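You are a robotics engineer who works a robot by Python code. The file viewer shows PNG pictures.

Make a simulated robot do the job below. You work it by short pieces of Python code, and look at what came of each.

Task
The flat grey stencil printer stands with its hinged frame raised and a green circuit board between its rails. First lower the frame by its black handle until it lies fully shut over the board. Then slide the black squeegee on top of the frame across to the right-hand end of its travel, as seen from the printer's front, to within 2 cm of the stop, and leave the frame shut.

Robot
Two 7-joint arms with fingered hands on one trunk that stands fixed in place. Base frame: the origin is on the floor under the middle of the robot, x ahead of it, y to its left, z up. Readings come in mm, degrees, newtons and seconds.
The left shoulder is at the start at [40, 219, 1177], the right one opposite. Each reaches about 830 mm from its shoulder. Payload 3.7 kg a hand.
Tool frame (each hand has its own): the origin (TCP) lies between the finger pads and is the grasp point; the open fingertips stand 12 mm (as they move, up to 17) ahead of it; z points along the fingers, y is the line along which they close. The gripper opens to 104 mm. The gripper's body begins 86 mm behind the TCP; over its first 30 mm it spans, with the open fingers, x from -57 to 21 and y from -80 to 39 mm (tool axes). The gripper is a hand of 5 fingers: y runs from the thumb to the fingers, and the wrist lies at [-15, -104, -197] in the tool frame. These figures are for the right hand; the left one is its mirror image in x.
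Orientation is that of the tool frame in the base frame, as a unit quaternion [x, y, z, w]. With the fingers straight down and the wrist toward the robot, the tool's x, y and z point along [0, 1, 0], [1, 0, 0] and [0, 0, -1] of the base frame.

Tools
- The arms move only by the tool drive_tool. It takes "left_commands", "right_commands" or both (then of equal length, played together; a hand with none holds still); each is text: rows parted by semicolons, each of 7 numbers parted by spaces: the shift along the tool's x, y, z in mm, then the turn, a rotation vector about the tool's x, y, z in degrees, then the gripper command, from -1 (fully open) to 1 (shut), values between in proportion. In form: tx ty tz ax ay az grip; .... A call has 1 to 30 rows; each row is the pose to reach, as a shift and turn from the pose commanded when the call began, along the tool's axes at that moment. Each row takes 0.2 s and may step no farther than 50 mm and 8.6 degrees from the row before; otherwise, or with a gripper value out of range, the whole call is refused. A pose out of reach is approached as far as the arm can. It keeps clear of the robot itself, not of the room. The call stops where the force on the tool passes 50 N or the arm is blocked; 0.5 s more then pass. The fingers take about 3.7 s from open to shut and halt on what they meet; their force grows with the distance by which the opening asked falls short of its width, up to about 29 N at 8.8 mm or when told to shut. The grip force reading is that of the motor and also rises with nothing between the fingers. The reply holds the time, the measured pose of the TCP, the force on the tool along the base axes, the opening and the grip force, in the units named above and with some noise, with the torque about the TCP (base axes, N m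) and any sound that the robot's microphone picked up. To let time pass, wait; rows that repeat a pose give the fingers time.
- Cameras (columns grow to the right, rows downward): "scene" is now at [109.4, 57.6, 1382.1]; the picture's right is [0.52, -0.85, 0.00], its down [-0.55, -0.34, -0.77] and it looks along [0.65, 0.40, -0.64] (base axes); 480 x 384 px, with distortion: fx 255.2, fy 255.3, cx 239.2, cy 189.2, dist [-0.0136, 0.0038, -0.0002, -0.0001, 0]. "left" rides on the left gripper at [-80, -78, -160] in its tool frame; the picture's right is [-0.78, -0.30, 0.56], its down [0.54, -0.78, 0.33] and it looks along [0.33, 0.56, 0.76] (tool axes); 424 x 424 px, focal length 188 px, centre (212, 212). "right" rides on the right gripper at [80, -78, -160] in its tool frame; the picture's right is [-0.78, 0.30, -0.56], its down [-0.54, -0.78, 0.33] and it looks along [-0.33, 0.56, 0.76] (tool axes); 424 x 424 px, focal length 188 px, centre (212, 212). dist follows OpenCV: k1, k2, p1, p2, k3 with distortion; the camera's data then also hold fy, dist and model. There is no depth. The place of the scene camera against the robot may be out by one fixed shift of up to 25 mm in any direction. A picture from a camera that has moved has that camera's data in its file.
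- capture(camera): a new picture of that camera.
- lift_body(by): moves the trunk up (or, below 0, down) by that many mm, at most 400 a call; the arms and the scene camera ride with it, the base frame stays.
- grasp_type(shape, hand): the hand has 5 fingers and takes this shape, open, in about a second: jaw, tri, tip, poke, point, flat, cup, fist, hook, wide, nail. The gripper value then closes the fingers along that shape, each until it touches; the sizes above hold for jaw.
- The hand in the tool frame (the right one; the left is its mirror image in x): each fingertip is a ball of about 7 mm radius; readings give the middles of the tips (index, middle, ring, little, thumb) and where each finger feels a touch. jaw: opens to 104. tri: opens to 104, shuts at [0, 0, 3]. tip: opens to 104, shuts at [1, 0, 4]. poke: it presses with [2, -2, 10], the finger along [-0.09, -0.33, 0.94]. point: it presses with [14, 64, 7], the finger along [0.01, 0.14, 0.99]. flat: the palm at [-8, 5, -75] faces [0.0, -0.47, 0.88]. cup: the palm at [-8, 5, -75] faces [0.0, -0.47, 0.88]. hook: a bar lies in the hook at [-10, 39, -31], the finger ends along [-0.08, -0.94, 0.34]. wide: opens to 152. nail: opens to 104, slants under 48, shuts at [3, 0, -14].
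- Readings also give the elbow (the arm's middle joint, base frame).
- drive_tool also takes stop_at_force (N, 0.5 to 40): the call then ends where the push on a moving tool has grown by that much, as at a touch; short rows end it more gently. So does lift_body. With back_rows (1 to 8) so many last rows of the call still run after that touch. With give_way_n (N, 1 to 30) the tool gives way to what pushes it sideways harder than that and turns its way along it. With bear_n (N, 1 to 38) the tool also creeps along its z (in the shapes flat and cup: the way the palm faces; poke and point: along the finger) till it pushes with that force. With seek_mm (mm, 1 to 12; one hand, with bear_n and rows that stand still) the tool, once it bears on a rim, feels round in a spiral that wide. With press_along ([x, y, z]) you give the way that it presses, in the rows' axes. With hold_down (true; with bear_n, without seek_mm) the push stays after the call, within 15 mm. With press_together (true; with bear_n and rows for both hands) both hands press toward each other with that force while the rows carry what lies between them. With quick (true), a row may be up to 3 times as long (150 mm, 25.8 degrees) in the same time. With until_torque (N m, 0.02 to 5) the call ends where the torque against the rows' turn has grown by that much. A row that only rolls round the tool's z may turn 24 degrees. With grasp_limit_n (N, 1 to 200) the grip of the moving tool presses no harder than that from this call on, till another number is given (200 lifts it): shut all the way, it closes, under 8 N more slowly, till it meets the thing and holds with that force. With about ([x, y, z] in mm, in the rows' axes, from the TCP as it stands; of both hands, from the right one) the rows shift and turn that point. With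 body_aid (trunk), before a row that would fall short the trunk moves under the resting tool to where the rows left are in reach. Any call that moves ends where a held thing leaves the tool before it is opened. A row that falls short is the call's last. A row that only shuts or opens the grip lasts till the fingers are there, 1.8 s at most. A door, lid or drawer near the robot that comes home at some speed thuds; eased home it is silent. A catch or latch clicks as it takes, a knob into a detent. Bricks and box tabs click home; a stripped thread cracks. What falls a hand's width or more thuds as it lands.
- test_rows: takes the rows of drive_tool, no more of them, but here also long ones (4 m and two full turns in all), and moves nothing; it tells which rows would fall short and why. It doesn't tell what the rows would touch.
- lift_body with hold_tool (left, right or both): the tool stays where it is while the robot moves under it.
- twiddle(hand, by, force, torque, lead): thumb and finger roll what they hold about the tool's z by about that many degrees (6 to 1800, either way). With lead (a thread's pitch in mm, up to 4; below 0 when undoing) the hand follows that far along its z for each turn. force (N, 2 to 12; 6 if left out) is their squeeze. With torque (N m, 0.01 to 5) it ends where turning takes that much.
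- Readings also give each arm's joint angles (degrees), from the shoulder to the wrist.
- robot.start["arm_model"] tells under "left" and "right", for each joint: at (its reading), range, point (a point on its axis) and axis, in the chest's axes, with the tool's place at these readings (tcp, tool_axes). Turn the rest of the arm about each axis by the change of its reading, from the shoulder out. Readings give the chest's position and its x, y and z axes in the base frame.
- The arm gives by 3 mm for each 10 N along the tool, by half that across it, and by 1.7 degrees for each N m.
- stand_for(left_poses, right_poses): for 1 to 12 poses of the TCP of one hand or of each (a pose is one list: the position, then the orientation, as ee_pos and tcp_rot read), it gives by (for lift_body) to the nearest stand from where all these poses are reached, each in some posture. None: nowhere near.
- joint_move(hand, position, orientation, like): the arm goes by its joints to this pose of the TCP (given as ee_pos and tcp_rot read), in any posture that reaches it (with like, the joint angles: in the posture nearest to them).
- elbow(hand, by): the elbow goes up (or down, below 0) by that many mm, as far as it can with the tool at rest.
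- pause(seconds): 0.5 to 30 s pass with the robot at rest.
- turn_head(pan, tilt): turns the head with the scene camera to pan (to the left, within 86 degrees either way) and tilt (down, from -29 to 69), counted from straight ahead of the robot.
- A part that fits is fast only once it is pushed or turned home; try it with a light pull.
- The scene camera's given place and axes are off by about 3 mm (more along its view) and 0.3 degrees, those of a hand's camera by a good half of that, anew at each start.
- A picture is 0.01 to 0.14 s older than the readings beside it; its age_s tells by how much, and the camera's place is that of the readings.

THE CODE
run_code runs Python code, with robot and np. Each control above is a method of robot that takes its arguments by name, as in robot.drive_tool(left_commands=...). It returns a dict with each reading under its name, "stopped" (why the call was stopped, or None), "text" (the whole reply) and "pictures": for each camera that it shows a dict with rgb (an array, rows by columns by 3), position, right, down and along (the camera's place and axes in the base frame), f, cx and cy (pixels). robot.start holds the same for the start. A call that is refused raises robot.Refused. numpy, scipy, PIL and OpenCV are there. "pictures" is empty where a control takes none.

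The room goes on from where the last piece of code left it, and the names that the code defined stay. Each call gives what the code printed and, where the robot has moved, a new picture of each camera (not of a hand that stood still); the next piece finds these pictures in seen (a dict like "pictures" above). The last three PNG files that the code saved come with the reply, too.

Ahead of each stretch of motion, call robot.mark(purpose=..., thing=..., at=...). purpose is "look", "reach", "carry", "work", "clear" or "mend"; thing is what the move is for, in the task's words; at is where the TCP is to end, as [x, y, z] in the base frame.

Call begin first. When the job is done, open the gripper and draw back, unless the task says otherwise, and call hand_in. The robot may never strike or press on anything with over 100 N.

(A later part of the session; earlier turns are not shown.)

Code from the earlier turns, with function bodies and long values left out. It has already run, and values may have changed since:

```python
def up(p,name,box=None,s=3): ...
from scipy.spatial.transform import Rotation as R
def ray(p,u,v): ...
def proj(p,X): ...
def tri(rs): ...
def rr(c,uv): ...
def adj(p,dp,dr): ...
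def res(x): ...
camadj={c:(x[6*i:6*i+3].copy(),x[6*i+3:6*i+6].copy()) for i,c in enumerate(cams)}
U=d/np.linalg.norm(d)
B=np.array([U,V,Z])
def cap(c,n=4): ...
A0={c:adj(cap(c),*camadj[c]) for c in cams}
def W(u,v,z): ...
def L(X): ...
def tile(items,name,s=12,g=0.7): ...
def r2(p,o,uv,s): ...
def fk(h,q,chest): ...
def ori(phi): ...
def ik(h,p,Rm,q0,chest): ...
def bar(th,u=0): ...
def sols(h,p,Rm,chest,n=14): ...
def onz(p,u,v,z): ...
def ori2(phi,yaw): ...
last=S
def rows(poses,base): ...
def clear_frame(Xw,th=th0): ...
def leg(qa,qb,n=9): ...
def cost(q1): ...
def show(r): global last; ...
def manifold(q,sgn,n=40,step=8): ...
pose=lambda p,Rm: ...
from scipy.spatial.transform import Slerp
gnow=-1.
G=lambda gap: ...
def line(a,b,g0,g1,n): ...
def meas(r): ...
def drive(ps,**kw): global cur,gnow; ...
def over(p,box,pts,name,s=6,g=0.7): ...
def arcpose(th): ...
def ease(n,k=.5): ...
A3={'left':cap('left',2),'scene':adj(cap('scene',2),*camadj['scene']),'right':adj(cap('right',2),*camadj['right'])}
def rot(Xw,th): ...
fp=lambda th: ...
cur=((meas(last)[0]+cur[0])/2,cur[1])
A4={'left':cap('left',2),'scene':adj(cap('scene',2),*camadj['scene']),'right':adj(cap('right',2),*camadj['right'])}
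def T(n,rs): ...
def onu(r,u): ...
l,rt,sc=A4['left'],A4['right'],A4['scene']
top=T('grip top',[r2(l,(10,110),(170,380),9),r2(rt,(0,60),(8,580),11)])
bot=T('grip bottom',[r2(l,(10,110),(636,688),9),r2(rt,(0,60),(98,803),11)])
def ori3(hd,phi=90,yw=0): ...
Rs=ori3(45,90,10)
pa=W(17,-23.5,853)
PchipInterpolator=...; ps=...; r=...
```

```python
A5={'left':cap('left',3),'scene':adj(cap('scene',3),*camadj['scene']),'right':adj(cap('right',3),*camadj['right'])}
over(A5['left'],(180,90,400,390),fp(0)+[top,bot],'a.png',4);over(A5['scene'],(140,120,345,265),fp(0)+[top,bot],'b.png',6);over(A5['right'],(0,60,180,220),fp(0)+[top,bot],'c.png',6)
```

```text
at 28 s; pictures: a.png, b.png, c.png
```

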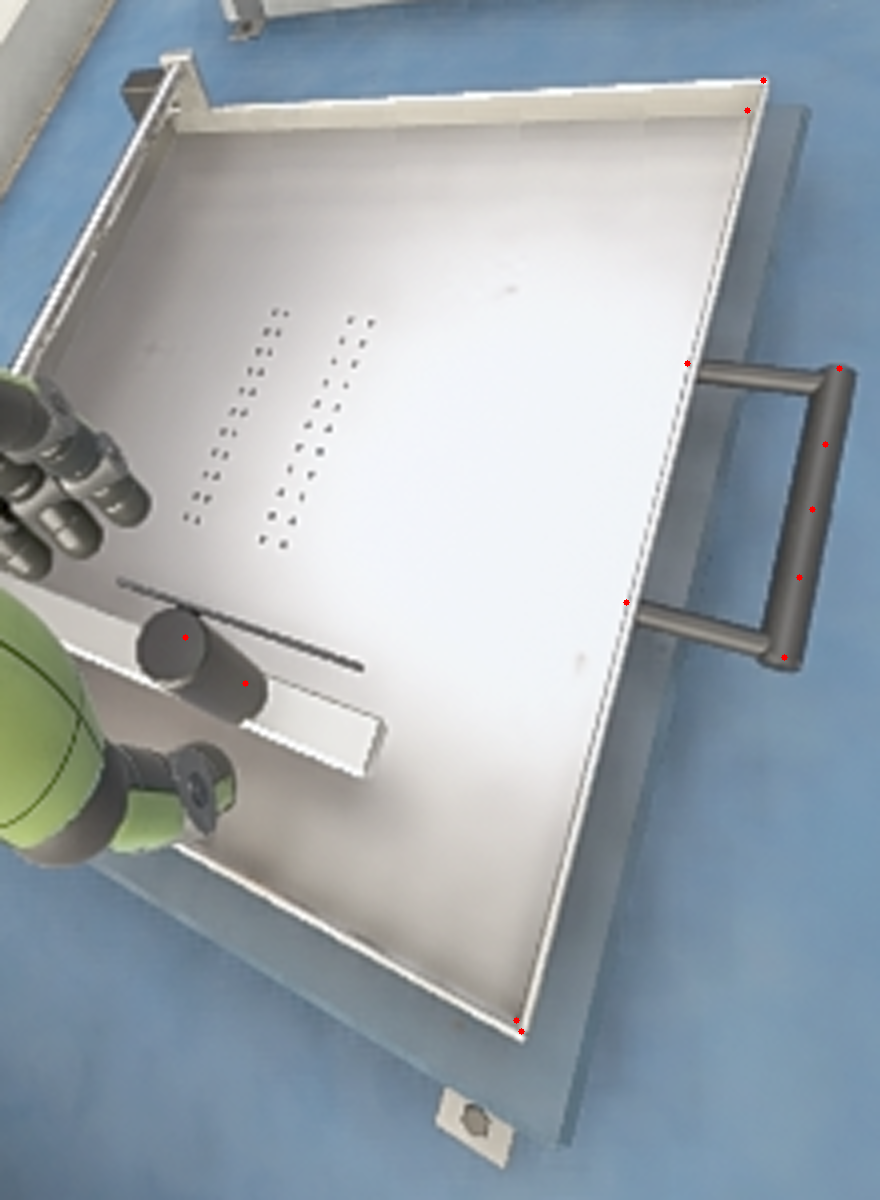

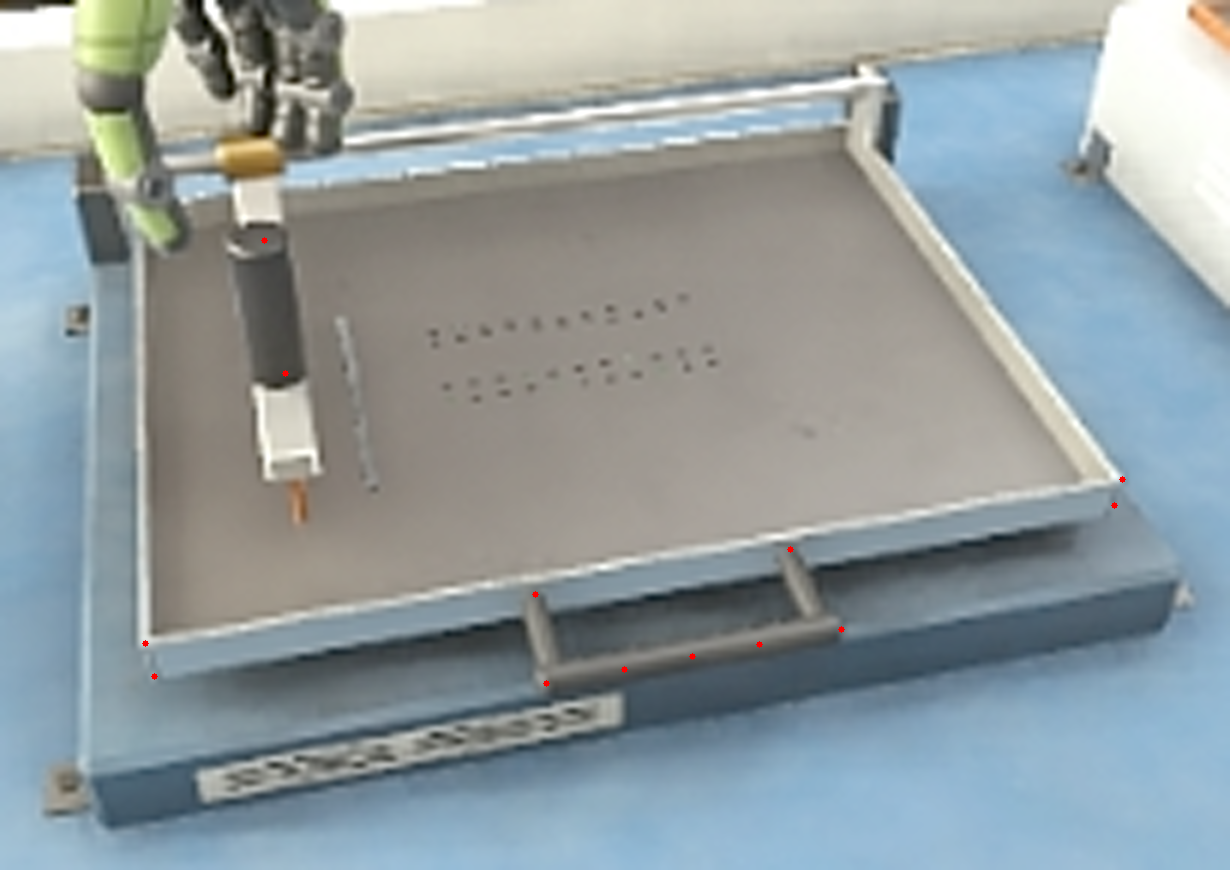

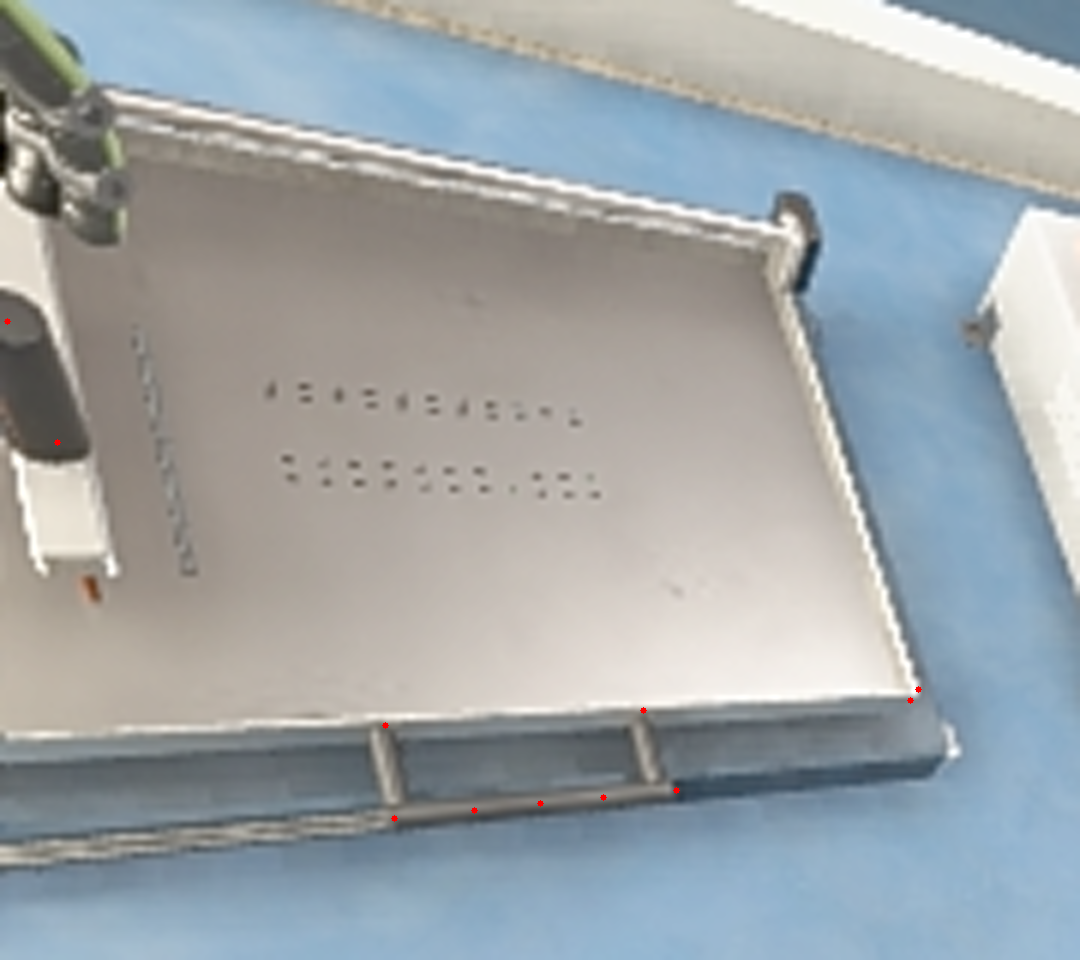

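```python
l5=lambda uv:r2(A5['left'],(180,90),uv,4);s5=lambda uv:r2(A5['scene'],(140,120),uv,6);r5=lambda uv:r2(A5['right'],(0,60),uv,6)
top=T('top',[l5((171,648))]*3+[s5((258,240)),r5((8,318))])
bot=T('bot',[l5((243,694))]*3+[s5((279,372)),r5((56,440))])
T('rim FR',[l5((770,79)),s5((1120,481)),r5((918,695)),r2(A4['left'],(335,100),(903-630,163),9)])
T('rim BR',[l5((211,107)),s5((879,146)),r5((790,289)),r2(A4['left'],(215,20),(320,322),9)])
T('rim FL',[l5((523,1043)),s5((141,645))])
T('hL',[l5((781,662)),s5((538,683)),r5((386,818))])
T('hR',[l5((840,371)),s5((840,628)),r5((675,790))])
T('post',[l5((176,70)),s5((861,87)),r5((789,237))])
T('bushR',[s5((281,155)),r2(A4['right'],(0,60),(46,150),11),r2(A4['left'],(10,110),(815,150),9)])
```

```text
top [-129.1  130.1  970.4] [1.2 1.2 1.2 1.3 2.7]
bot [-129.   125.3  912.1] [1.1 1.1 1.1 0.6 2.9]
rim FR [189.1  17.1 881.6] [0.9 1.7 0.7 1.6]
rim BR [193.  286.9 880.9] [0.4 0.3 0.5 0.3]
rim FL [-189.5   19.6  883.2] [0.7 0.7]
hL [-55.5 -22.1 874.4] [0.5 0.3 0.2]
hR [ 55.7 -22.7 874.3] [0.6 0.4 0.2]
post [184.8 293.8 913.2] [1.5 2.6 2.9]
bushR [-113.1  292.2  914.5] [1.1 2.8 1.7]
at 28 s; pictures: none, as the robot has not moved
```

```python
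pq=W(-129,128,948)-Rs@np.array([2.0,0,3])
robot.mark(purpose='reach',thing='black squeegee',at=pq.round().tolist())
r=drive(line(cur,(pq,Rs),gnow,G(42),6)+[(pq,Rs,1.0)]*2,grasp_limit_n=22);print(r['left_fingertips'],L(pq))
```

```text
stopped None t 32.0 L [-126.5  123.8  952.4] F(uvz) [ 2.2 -3.1 -0.5] T [0.07, -0.04, 0.04] gap 13.5 21.9 q [-29.7, 90.9, 37.9, 107.1, 89.5, -59.6, 22.5] elbow [60.4, 536.6, 1106.1] chest [1.0, 2.2, 1096.8]
left_touch [[-4.1, 8.5, 2.9], [9.0, 13.5, 4.3], None, None, [0.4, -8.6, 1.1]]
[[-7.9, 10.1, 3.7], [10.9, 18.0, 4.2], [26.2, 7.5, 0.0], [43.6, 10.1, -11.1], [-2.6, -13.5, 2.2]] [-128.   127.   951.3]
at 32 s; pictures: scene, left
```

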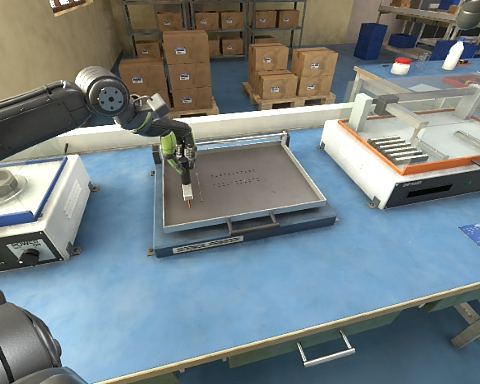

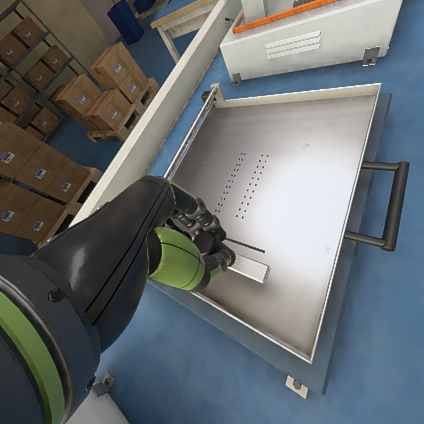

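```python
robot.mark(purpose='work',thing='black squeegee',at=W(132,126,951).round().tolist())
r=drive(line(cur,(W(112,125.5,950.5),Rs),1,1,20));print(r['left_fingertips'])
```

```text
stopped stopped in row 6 (left hand): the held thing left the tool; the commanded pose is now the measured one t 33.3 L [-74.8 124.6 951.9] F(uvz) [ 1.1 -0.4  0.1] T [-0.02, 0.02, -0.02] gap 0.0 1.1 q [-38.0, 103.5, 38.7, 104.3, 92.2, -49.9, 29.5] elbow [104.3, 526.8, 1155.1] chest [1.1, 1.2, 1096.8]
[[-6.4, 6.3, 4.5], [10.8, 7.9, 4.3], [27.2, 3.8, -0.2], [43.6, 6.5, -11.9], [1.1, -5.6, 2.6]]
at 33 s; pictures: scene, left
```

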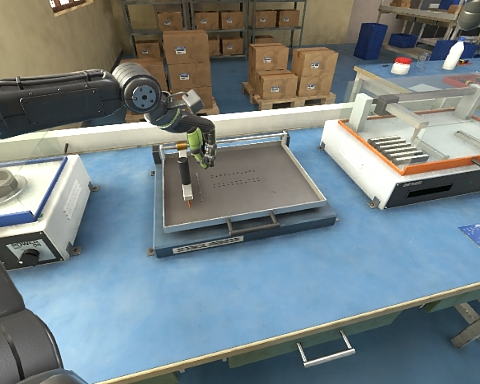

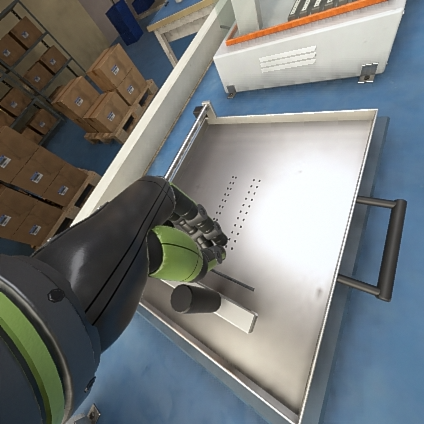

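```python
A6={'left':cap('left',3),'scene':adj(cap('scene',3),*camadj['scene']),'right':adj(cap('right',3),*camadj['right'])}
tp=[cur[0]+cur[1]@np.array(t) for t in last['left_fingertips']+[[10,40,-27]]]
over(A6['left'],(120,160,290,350),[top,bot]+tp,'a.png',6,.6);over(A6['scene'],(160,105,240,215),[top,bot]+tp,'b.png',10,.6);over(A6['right'],(0,50,80,170),[top,bot]+tp,'c.png',9,.6)
```

```text
at 33 s; pictures: a.png, b.png, c.png
```

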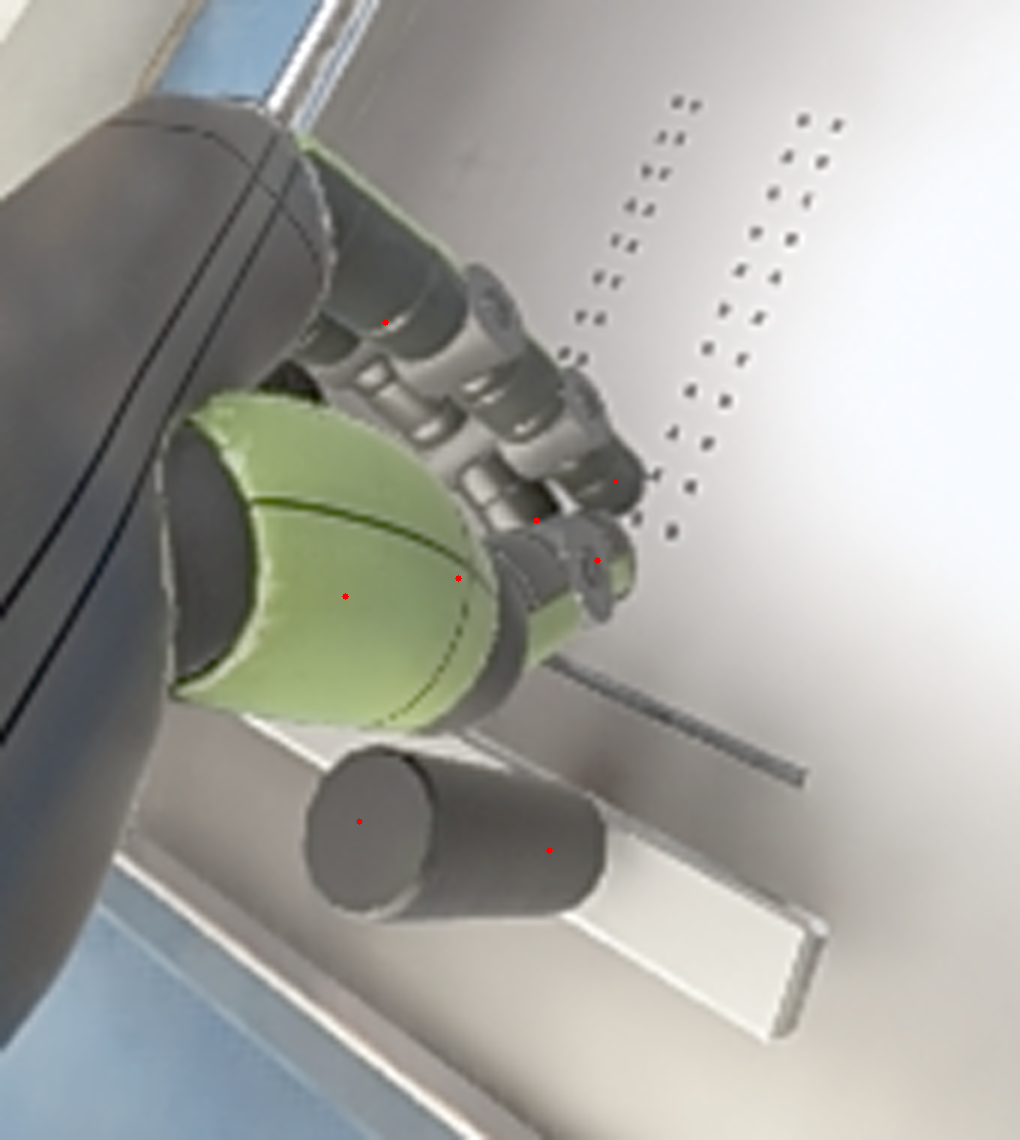

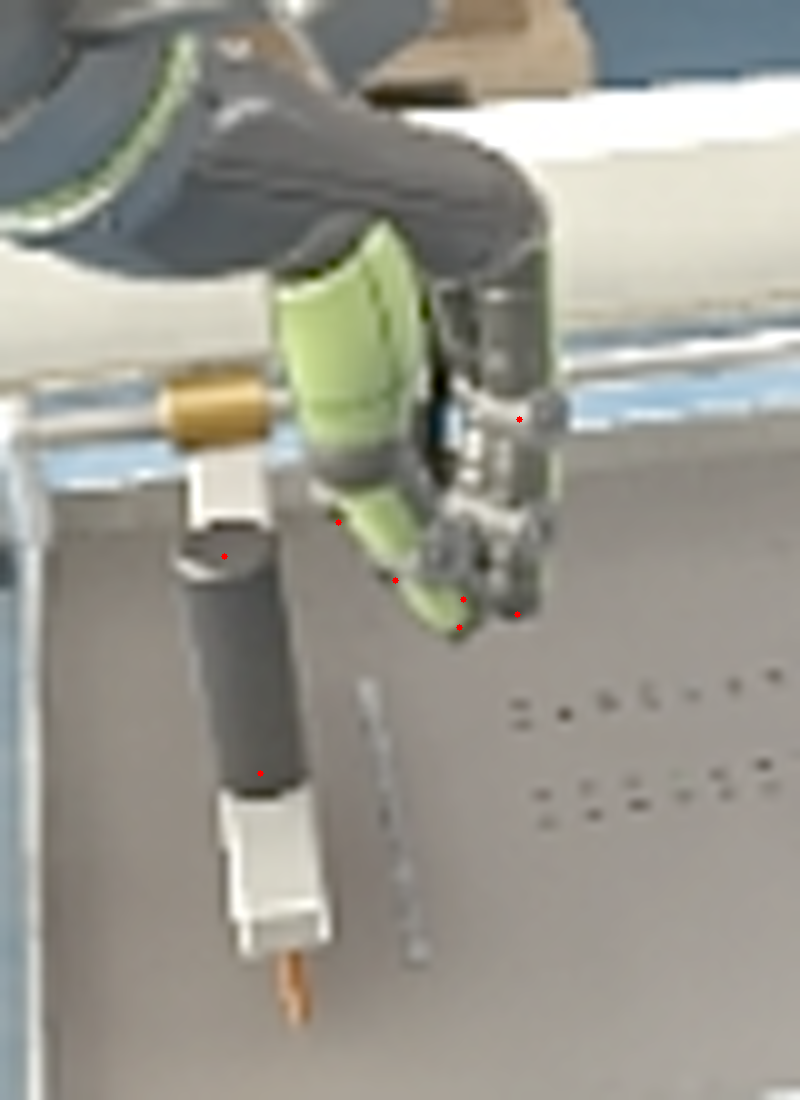

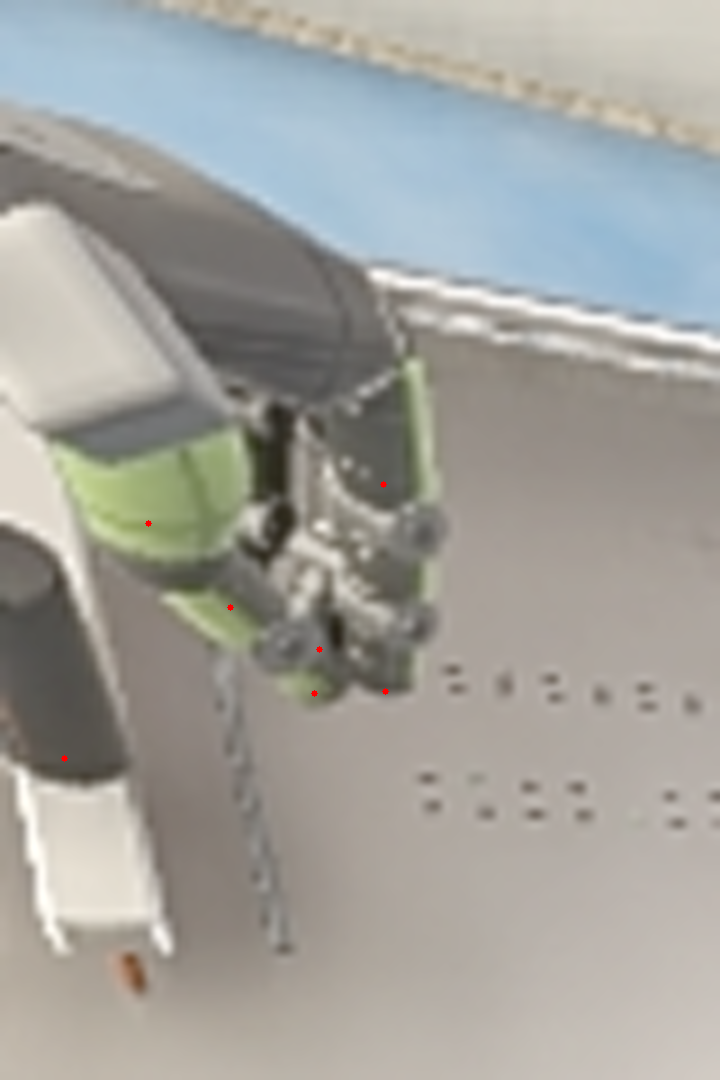

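```python
l6=lambda uv:r2(A6['left'],(120,160),uv,6);s6=lambda uv:r2(A6['scene'],(160,105),uv,10);r6=lambda uv:r2(A6['right'],(0,50),uv,9)
top=T('top',[l6((370,833))]*3+[l5((171,648))]*2+[s6((226,553)),r6((17,566))])
m=meas(last)
for n,a,b,c in[('PIP',(495,305),(545,410),(420,530)),('DIP',(588,400),(535,535),(415,625)),('MCP',(305,143),(548,245),(412,362))]:
    Xx,e=tri([l6(a)]*2+[s6(b),r6(c)]);print(n,m[1].T@(Xx-m[0]),e)
for hd in(65,80):
    Rm=ori3(hd,90,0);print(hd,B@Rm@np.array([2,46,0]))
    ps=[(W(-75,124,1005),cur[1],1),(W(-195,112,1005),Rm,1),(W(-195,112,930),Rm,1)]+[(W(u,112,930),Rm,1) for u in(-130,-60,0,60,90,110,130)]
    print(robot.test_rows(left_commands=rows(ps,cur))['text'].split('\n')[0][:130])
    q=np.array(last['left_joint angles'])
    for i,(p,Rm,g) in enumerate(ps):
        q,e=ik('left',p,Rm,q,np.array(last['chest position']));print('   ',i,q,round(e,1))
# left neighbour
for n,a,b in[('nb top front right',(62,248),(304,354)),]:
    T(n,[ray(A0['scene'],*a),ray(A0['left'],*b)])
```

```text
top [-128.9  128.   972.1] [1.5 1.5 1.5 1.8 1.8 0.5 5. ]
PIP [-19.8  16.6 -44.2] [1.1 1.1 0.4 2.3]
DIP [-15.4  11.  -16.4] [0.8 0.8 1.8 2.5]
MCP [-15.4  34.  -74.7] [1.7 1.7 0.8 2.7]
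65 [40.8 21.3  0. ]
every row is in reach
    0 [-33.4 105.1  41.7 101.9  97.1 -56.9  27.5] 0.0
    1 [-28.2  82.7  54.1 105.1  96.  -79.9  -8.3] 0.0
    2 [-32.2  76.7  47.7 108.3  90.6 -71.  -10.9] 0.0
    3 [-37.9  90.9  42.7 107.6  93.1 -57.4  -1.4] 0.0
    4 [-46.6 106.3  43.5 104.1  95.4 -46.5   7.6] 0.0
    5 [-52.8 118.2  45.7  98.6  97.1 -41.2  13.4] 0.0
    6 [-58.3 129.   48.5  90.9  99.7 -38.6  16.5] 0.0
    7 [-61.  134.1  50.1  86.2 101.4 -38.2  16.9] 0.0
    8 [-62.7 137.5  51.2  82.7 102.7 -38.2  16.8] 0.0
    9 [-63.  141.8  49.4  78.9 106.5 -36.8  15.6] 0.0
80 [45. 10.  0.]
every row is in reach
    0 [-33.4 105.1  41.7 101.9  97.1 -56.9  27.5] 0.0
    1 [-26.8  85.6  50.3  98.4 106.7 -80.8 -26.8] 0.0
    2 [-30.8  80.1  44.3 101.4 102.5 -72.2 -30.5] 0.0
    3 [-38.   93.9  40.6 101.  108.4 -57.6 -25. ] 0.0
    4 [-47.3 108.2  42.3  97.6 113.7 -46.7 -20.3] 0.0
    5 [-53.9 119.2  45.   92.4 117.2 -41.4 -17.1] 0.0
    6 [-59.7 129.6  48.2  84.8 120.6 -39.1 -15.3] 0.0
    7 [-62.4 134.6  49.9  80.  122.3 -38.9 -15.1] 0.0
    8 [-63.  138.7  48.6  76.5 125.9 -38.  -16.3] 0.0
    9 [-63.  143.4  45.8  72.6 131.8 -36.8 -18.9] 0.0
nb top front right [-390.4   30.3  941.5] [4.2 4.2]
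at 33 s; pictures: scene
```

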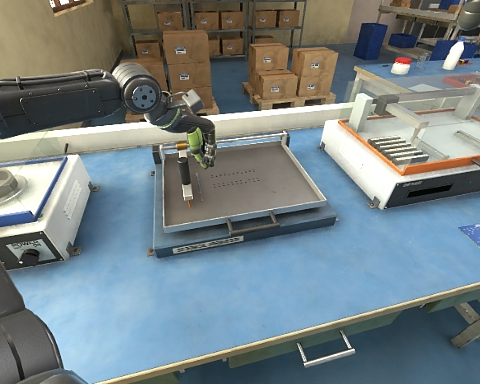

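```python
Rp=ori3(55,90,5)
nest=L(W(-129,128,964)-Rp@np.array([-8.8,35,-32]));print(nest)
vq=nest[1]
way=np.array([L(cur[0]),[-80,123,990],[-108,120,1004],[-160,vq,1004],[-183,vq,985],[-184,vq,945],[-180,vq,932]])
f=PchipInterpolator([0,3,5,7,9,11,13],way);sl=Slerp([0,1],R.from_matrix([cur[1],Rp]))
ps=[(W(*f(i)),sl(np.clip((i-2)/7,0,1)).as_matrix(),1.0) for i in range(1,14)]
t=robot.test_rows(left_commands=rows(ps,cur))['text'];print(t)
if t.startswith('every'):
    robot.mark(purpose='mend',thing='black squeegee',at=W(-180,vq,932).round().tolist())
    r=drive(ps)
    if not r['stopped'] and np.linalg.norm(meas(r)[0]-cur[0])<5 and np.linalg.norm(r['left_ft_force'])<3:
        robot.mark(purpose='work',thing='black squeegee',at=W(98,vq,932).round().tolist())
        r=drive([(W(u,vq,932),Rp,1.0) for u in np.linspace(-175,-130,10)],stop_at_force=18);print(r['left_fingertips'])
```

```text
[-161.1  112.8  931.4]
every row is in reach
left fingertips at the last pose, as now bent (base frame): [[411.0, 443.0, 928.0], [415.0, 460.0, 928.0], [414.0, 476.0, 930.0], [419.0, 493.0, 941.0], [400.0, 452.0, 929.0]]
stopped None t 36.9 L [-181.3  117.   932.3] F(uvz) [-1.  -1.   0.4] T [0.01, -0.04, 0.02] gap 0.0 2.6 q [-26.5, 78.2, 41.9, 108.6, 87.8, -70.3, 3.0] elbow [29.7, 534.4, 1044.2] chest [1.3, 2.5, 1097.2]
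stopped None t 40.4 L [-130.   114.5  931.9] F(uvz) [-0.6  0.6 -1.3] T [0.02, -0.01, 0.02] gap 0.0 3.1 q [-27.9, 90.3, 33.7, 108.3, 90.5, -58.1, 10.9] elbow [62.6, 539.1, 1100.5] chest [1.6, 2.4, 1097.1]
[[-7.4, 2.0, 3.6], [10.9, 4.2, 4.1], [27.2, 3.8, -0.2], [43.6, 6.5, -11.9], [2.5, -6.6, 2.2]]
at 41 s; pictures: scene, left
```

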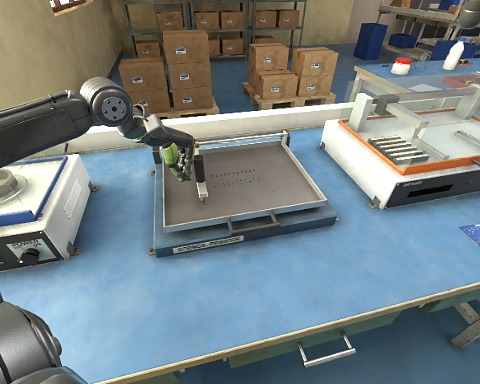

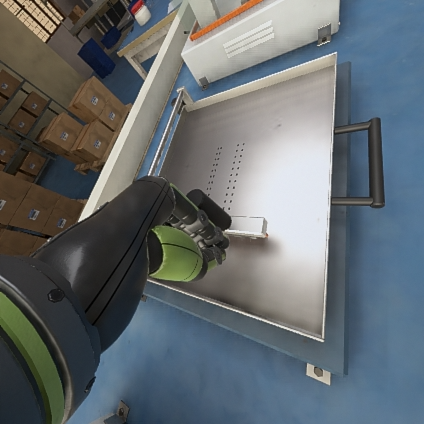

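```python
r=drive(line(cur,(W(65,vq,932),Rp),1,1,18))
if not r['stopped']:
    A7={'left':cap('left',2),'scene':adj(cap('scene',2),*camadj['scene'])}
    pp=[W(u,128,972) for u in(90,100,110,120,130)]
    over(A7['left'],(130,100,400,340),pp,'a.png',4,.6);over(A7['scene'],(200,90,345,240),pp,'b.png',7,.6)
```

```text
stopped None t 45.4 L [ 61.9 112.7 934.1] F(uvz) [-3.3 -4.2 -0.1] T [-0.01, -0.24, -0.03] gap 0.0 2.9 q [-52.3, 132.4, 39.1, 91.9, 101.8, -33.7, 29.3] elbow [228.7, 442.8, 1220.4] chest [0.2, 1.0, 1096.7]
left_touch [[-7.5, 20.9, -35.8], [4.0, 34.7, -31.0], None, None, None]
at 45 s; pictures: scene, left, a.png, b.png
```

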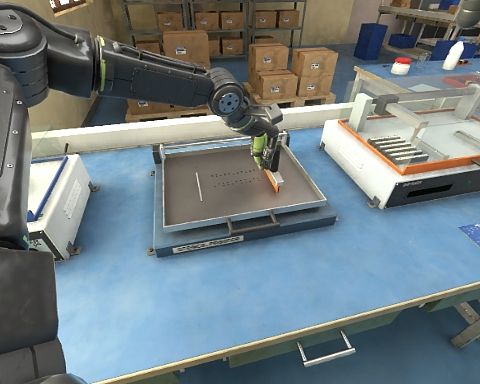

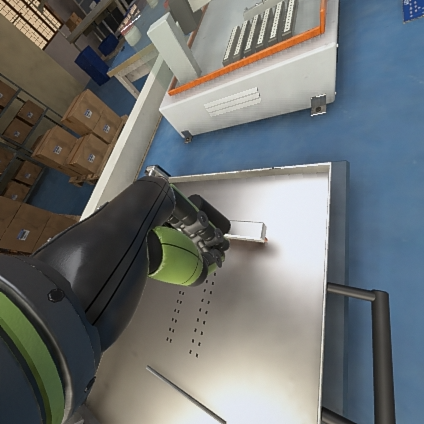

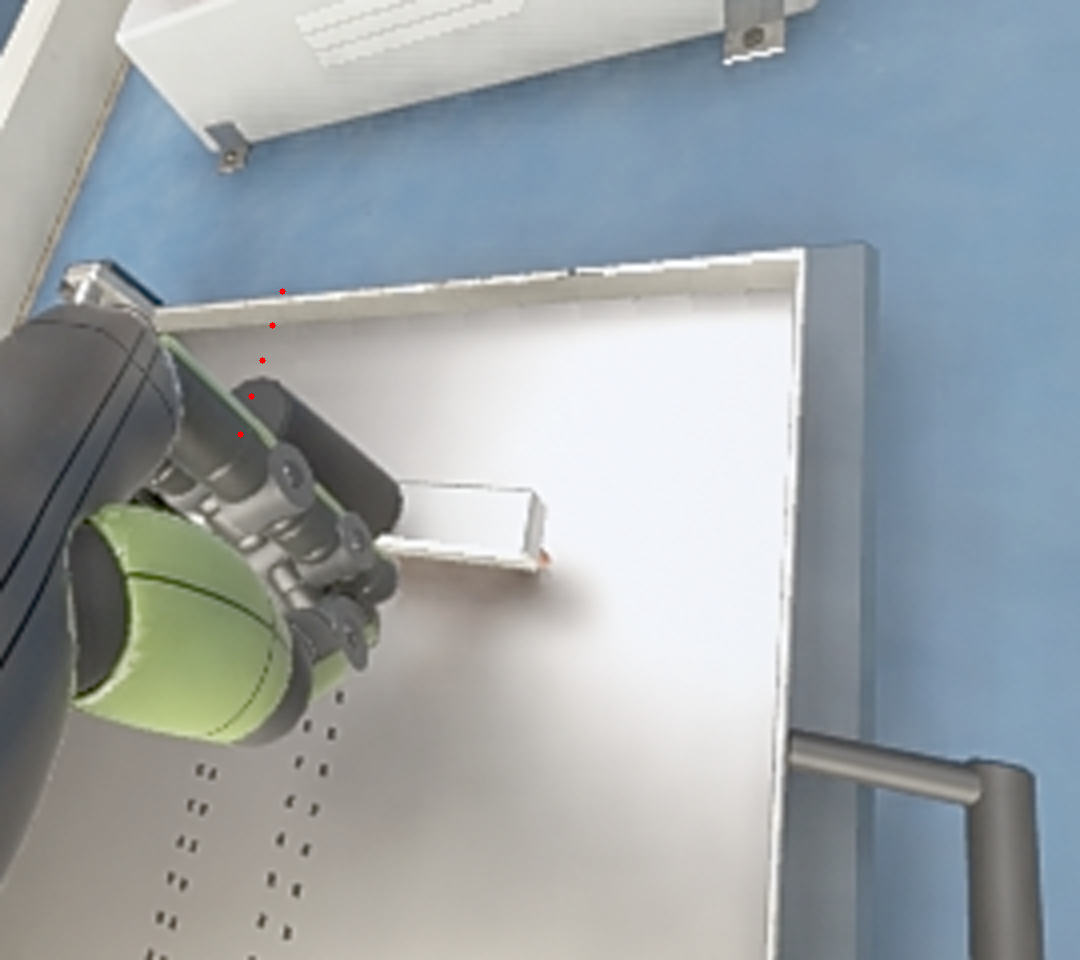

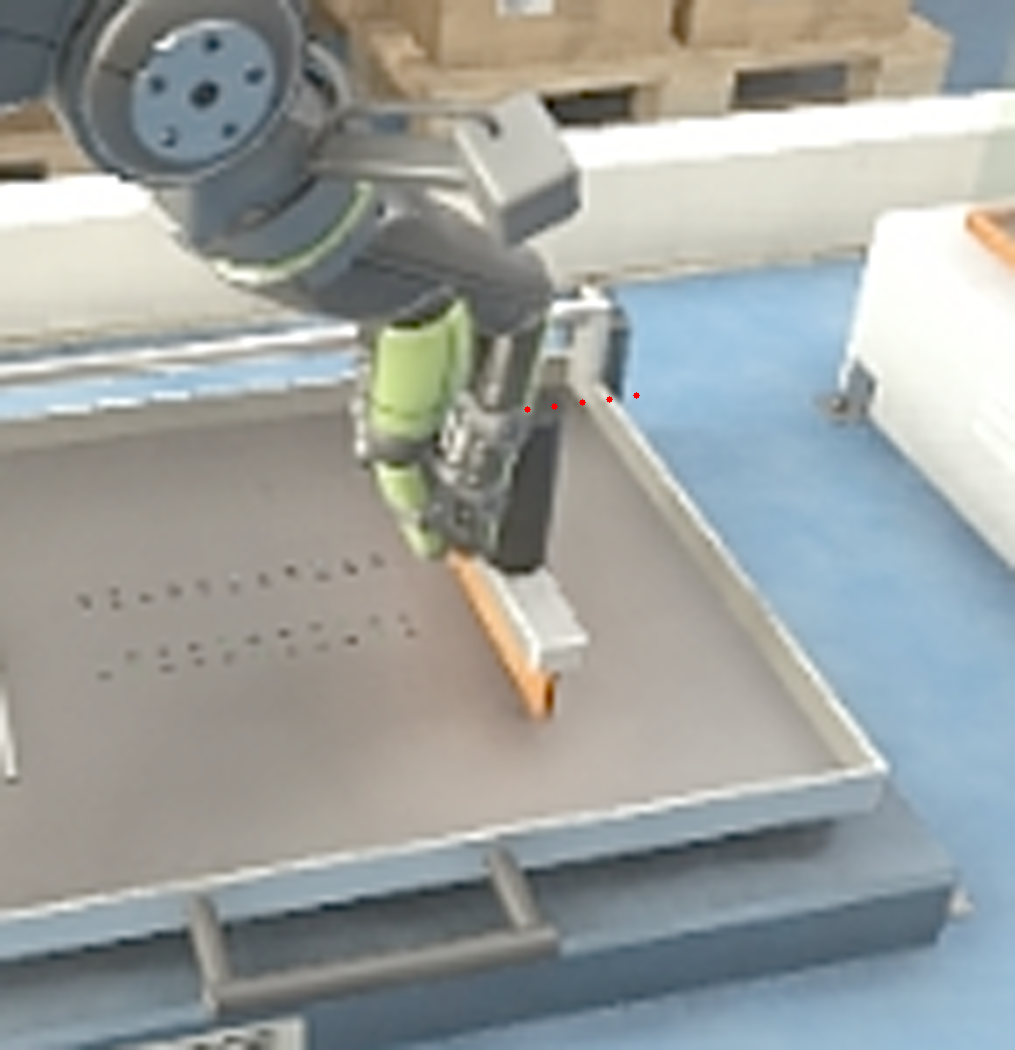

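```python
ps=[(W(u,vq-0.5,932),Rp,1.0) for u in np.arange(69,142,4)]
print(robot.test_rows(left_commands=rows(ps,cur))['text'])
r=drive(ps,stop_at_force=11);print(r['text'])
```

```text
every row is in reach
left fingertips at the last pose, as now bent (base frame): [[633.0, 218.0, 931.0], [640.0, 235.0, 928.0], [643.0, 251.0, 931.0], [647.0, 267.0, 941.0], [628.0, 229.0, 931.0]]
stopped stopped in row 11 (left hand): the force on the tool changed by as much as was asked; the commanded pose now lies on the row's line, as far along as the tool got t 48.0 L [ 93.  112.7 933.3] F(uvz) [-9.6 -4.1  3.2] T [-0.1, -0.4, 0.04] gap 0.0 2.7 q [-55.5, 137.5, 41.0, 87.3, 103.5, -32.9, 30.3] elbow [248.1, 424.2, 1218.9] chest [0.0, 2.0, 1095.4]
left_touch [[-7.2, 18.8, -35.7], [5.0, 32.5, -32.3], None, None, None]
clock: 48.0
left_ee_pos: [600.1, 257.1, 933.3]
left_tcp_rot: [0.764, 0.644, -0.032, 0.035]
left_ft_force: [-9.7, 3.8, 3.2]
left_ft_torque: [-0.1, -0.4, 0.04]
left_finger_gap: 0.0
left_finger_force: 2.7
left_shape: jaw
left_fingertips: [[-7.5, -1.9, 2.3], [11.9, 4.9, 3.8], [27.2, 3.8, -0.2], [43.6, 6.5, -11.9], [4.6, -8.7, 1.6]]
left_touch: [[-7.2, 18.8, -35.7], [5.0, 32.5, -32.3], -, -, -]
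left_joint angles: [-55.5, 137.5, 41.0, 87.3, 103.5, -32.9, 30.3]
left_elbow: [248.1, 424.2, 1218.9]
right_ee_pos: [290.1, 33.8, 1270.5]
right_tcp_rot: [0.707, 0.707, -0.001, 0.001]
right_ft_force: [0.0, 0.5, 1.3]
right_ft_torque: [0.02, 0.01, 0.0]
right_finger_gap: 103.5
right_finger_force: 0.0
right_shape: jaw
right_fingertips: [[6.2, 58.1, 2.6], [-10.6, 58.9, 4.3], [-28.3, 58.8, -0.5], [-42.7, 57.1, -19.2], [0.1, -58.9, 2.2]]
right_joint angles: [151.6, 11.4, -81.5, 88.9, 114.5, -103.0, 82.1]
right_elbow: [187.2, -262.0, 1375.6]
left joints allow a turn about the tool's z of: [50.0, -50.0]
trunk travel left (down, up): [-334.0, 137.0]
chest position: [0.0, 2.0, 1095.4]
chest axes: [[1.0, -0.0002, 0.0009], [0.0002, 1.0, -0.002], [-0.0009, 0.002, 1.0]]
head pan, tilt: [31.6, 39.8]
stopped in row 11 (left hand): the force on the tool changed by as much as was asked; the commanded pose now lies on the row's line, as far along as the tool got
at 48 s; pictures: scene, left
```

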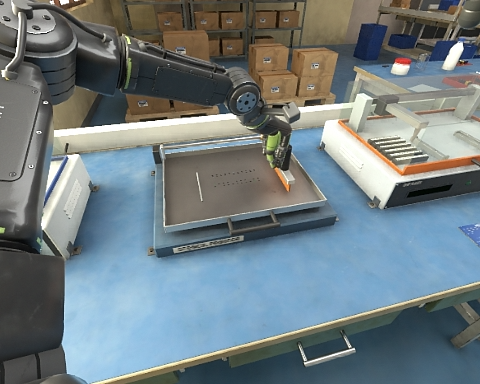

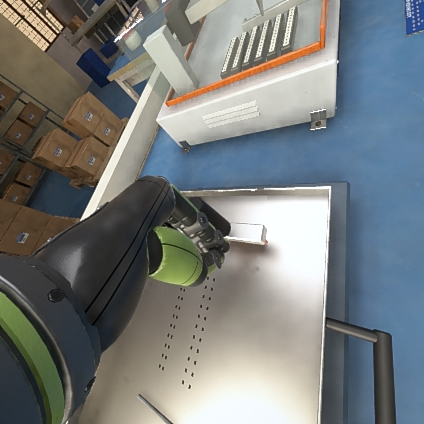

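```python
A8={'left':cap('left',3),'scene':adj(cap('scene',3),*camadj['scene']),'right':adj(cap('right',3),*camadj['right'])}
e0=T('arm front right corner at start',[l5((381,717)),s5((315,455)),r5((110,553))])
e1=T('arm front left corner at start',[l5((364,778)),s5((266,460)),r5((36,558))])
pp=[W(u,L(e0)[1],L(e0)[2]) for u in(110,120,130,140)]+fp(0)
over(A8['left'],(170,150,400,380),pp,'a.png',4,.9);over(A8['scene'],(220,110,345,240),pp,'b.png',8,.9);over(A8['right'],(50,60,180,210),pp,'c.png',7,.9)
```

```text
arm front right corner at start [-119.3   80.7  906.1] [0.7 0.7 1.3]
arm front left corner at start [-138.7   79.   907.5] [1.4 1.1 0.5]
at 48 s; pictures: a.png, b.png, c.png
```

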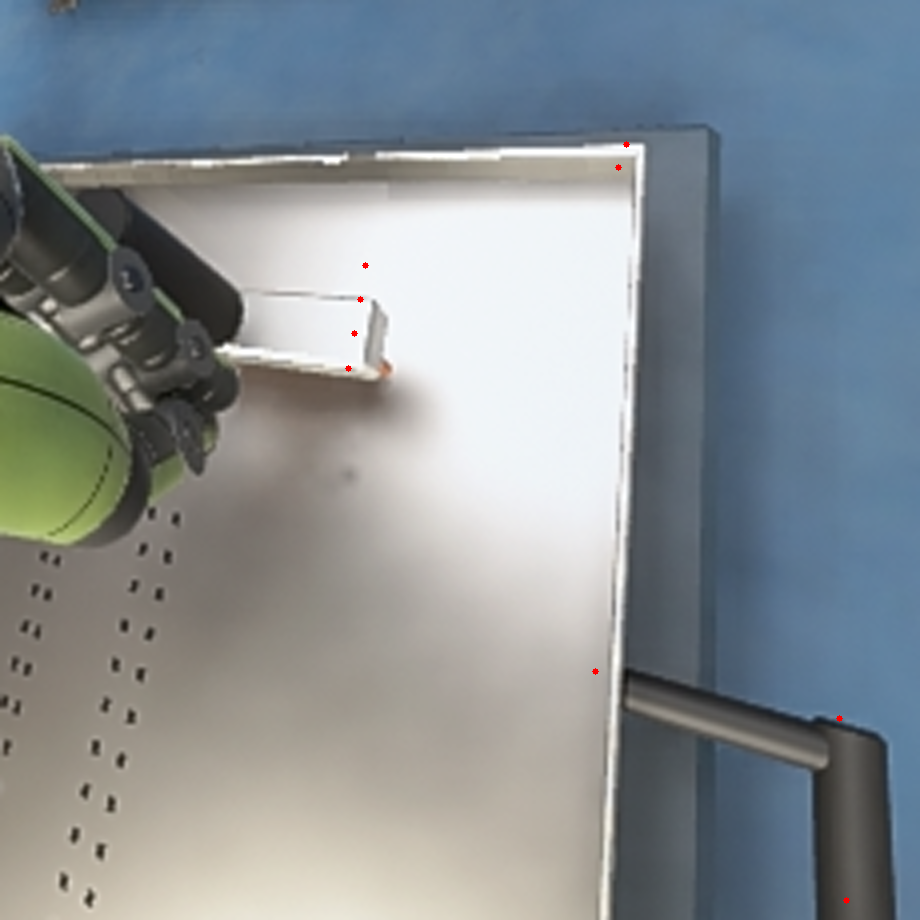

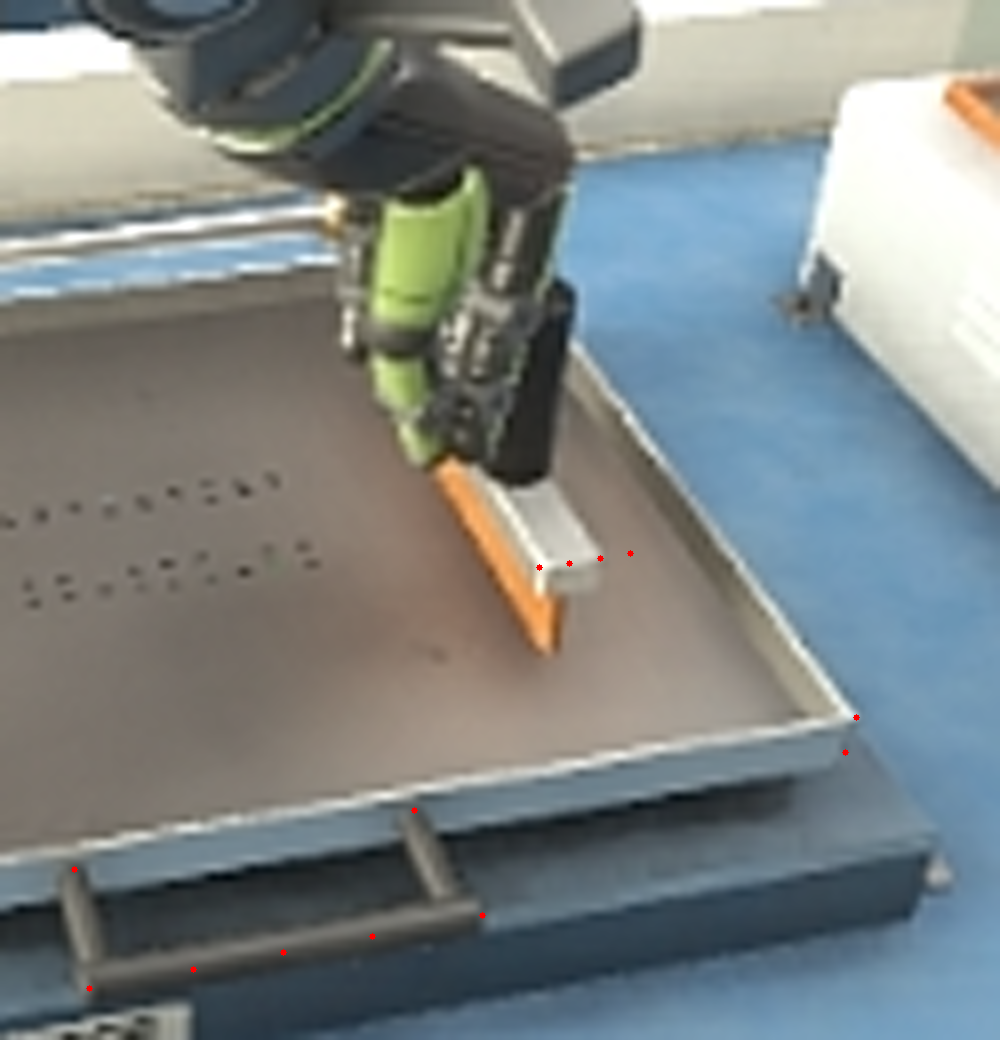

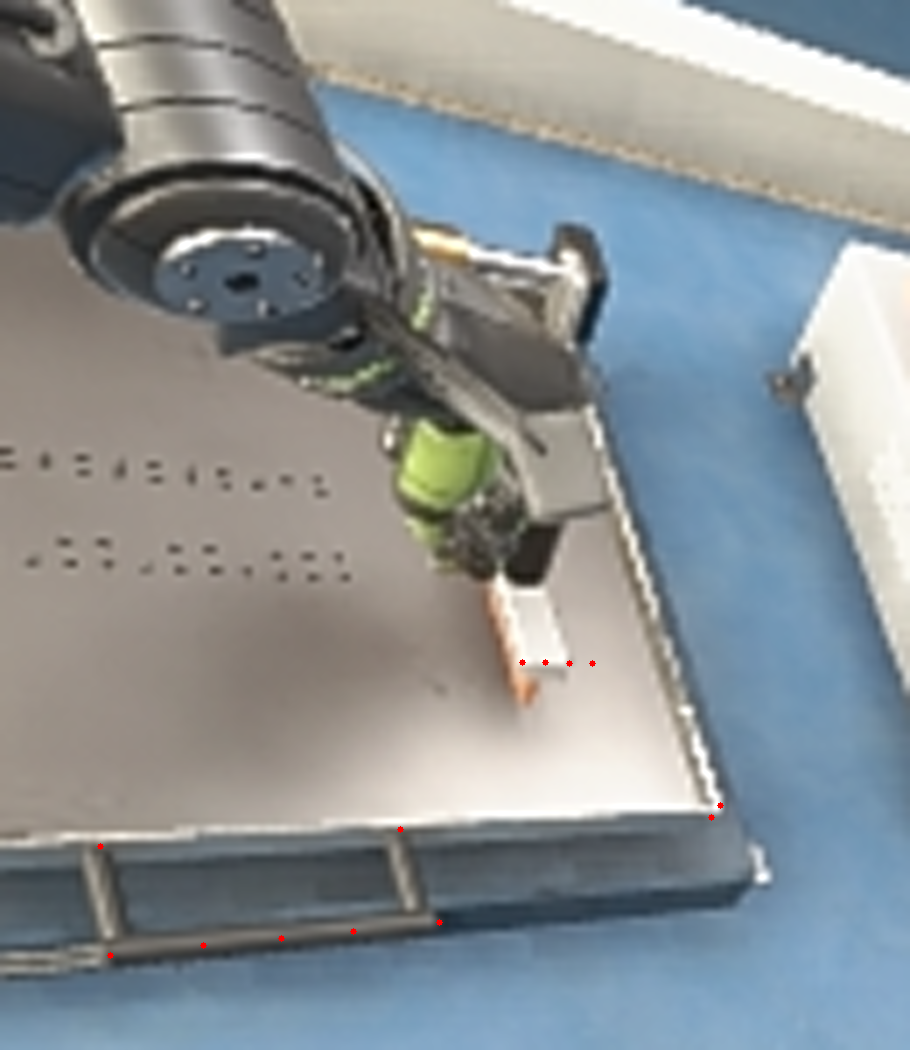

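```python
r=robot.capture(camera='scene');print(r.get('left_ft_force'))
u0=L(cur[0])[0];cur=(W(u0,vq-.5,932),Rp)
robot.mark(purpose='work',thing='black squeegee',at=W(102,vq,932).round().tolist())
r=drive([(W(u0+d,vq-0.5,932),Rp,1.0) for d in np.arange(2.5,33,2.5)],stop_at_force=12);print(r['left_fingertips'])
A9={'left':cap('left',3),'scene':adj(cap('scene',3),*camadj['scene'])}
over(A9['left'],(170,150,400,380),pp,'a.png',4,.9);over(A9['scene'],(220,110,345,240),pp,'b.png',8,.9)
```

```text
None
stopped stopped in row 5 (left hand): the force on the tool changed by as much as was asked; the commanded pose now lies on the row's line, as far along as the tool got t 49.5 L [ 94.8 110.9 934.2] F(uvz) [-12.7  -4.9   3.5] T [-0.14, -0.53, 0.08] gap 0.0 3.3 q [-55.5, 137.7, 40.9, 87.3, 103.2, -32.5, 31.2] elbow [250.4, 422.6, 1220.8] chest [-1.1, 2.0, 1097.0]
left_touch [[-6.8, 18.5, -34.6], [6.1, 28.5, -18.2], None, None, None]
[[-6.6, -3.7, 1.0], [11.9, 4.9, 3.8], [27.2, 3.8, -0.2], [43.6, 6.5, -11.9], [4.1, -8.0, 2.0]]
at 49 s; pictures: scene, a.png, b.png
```

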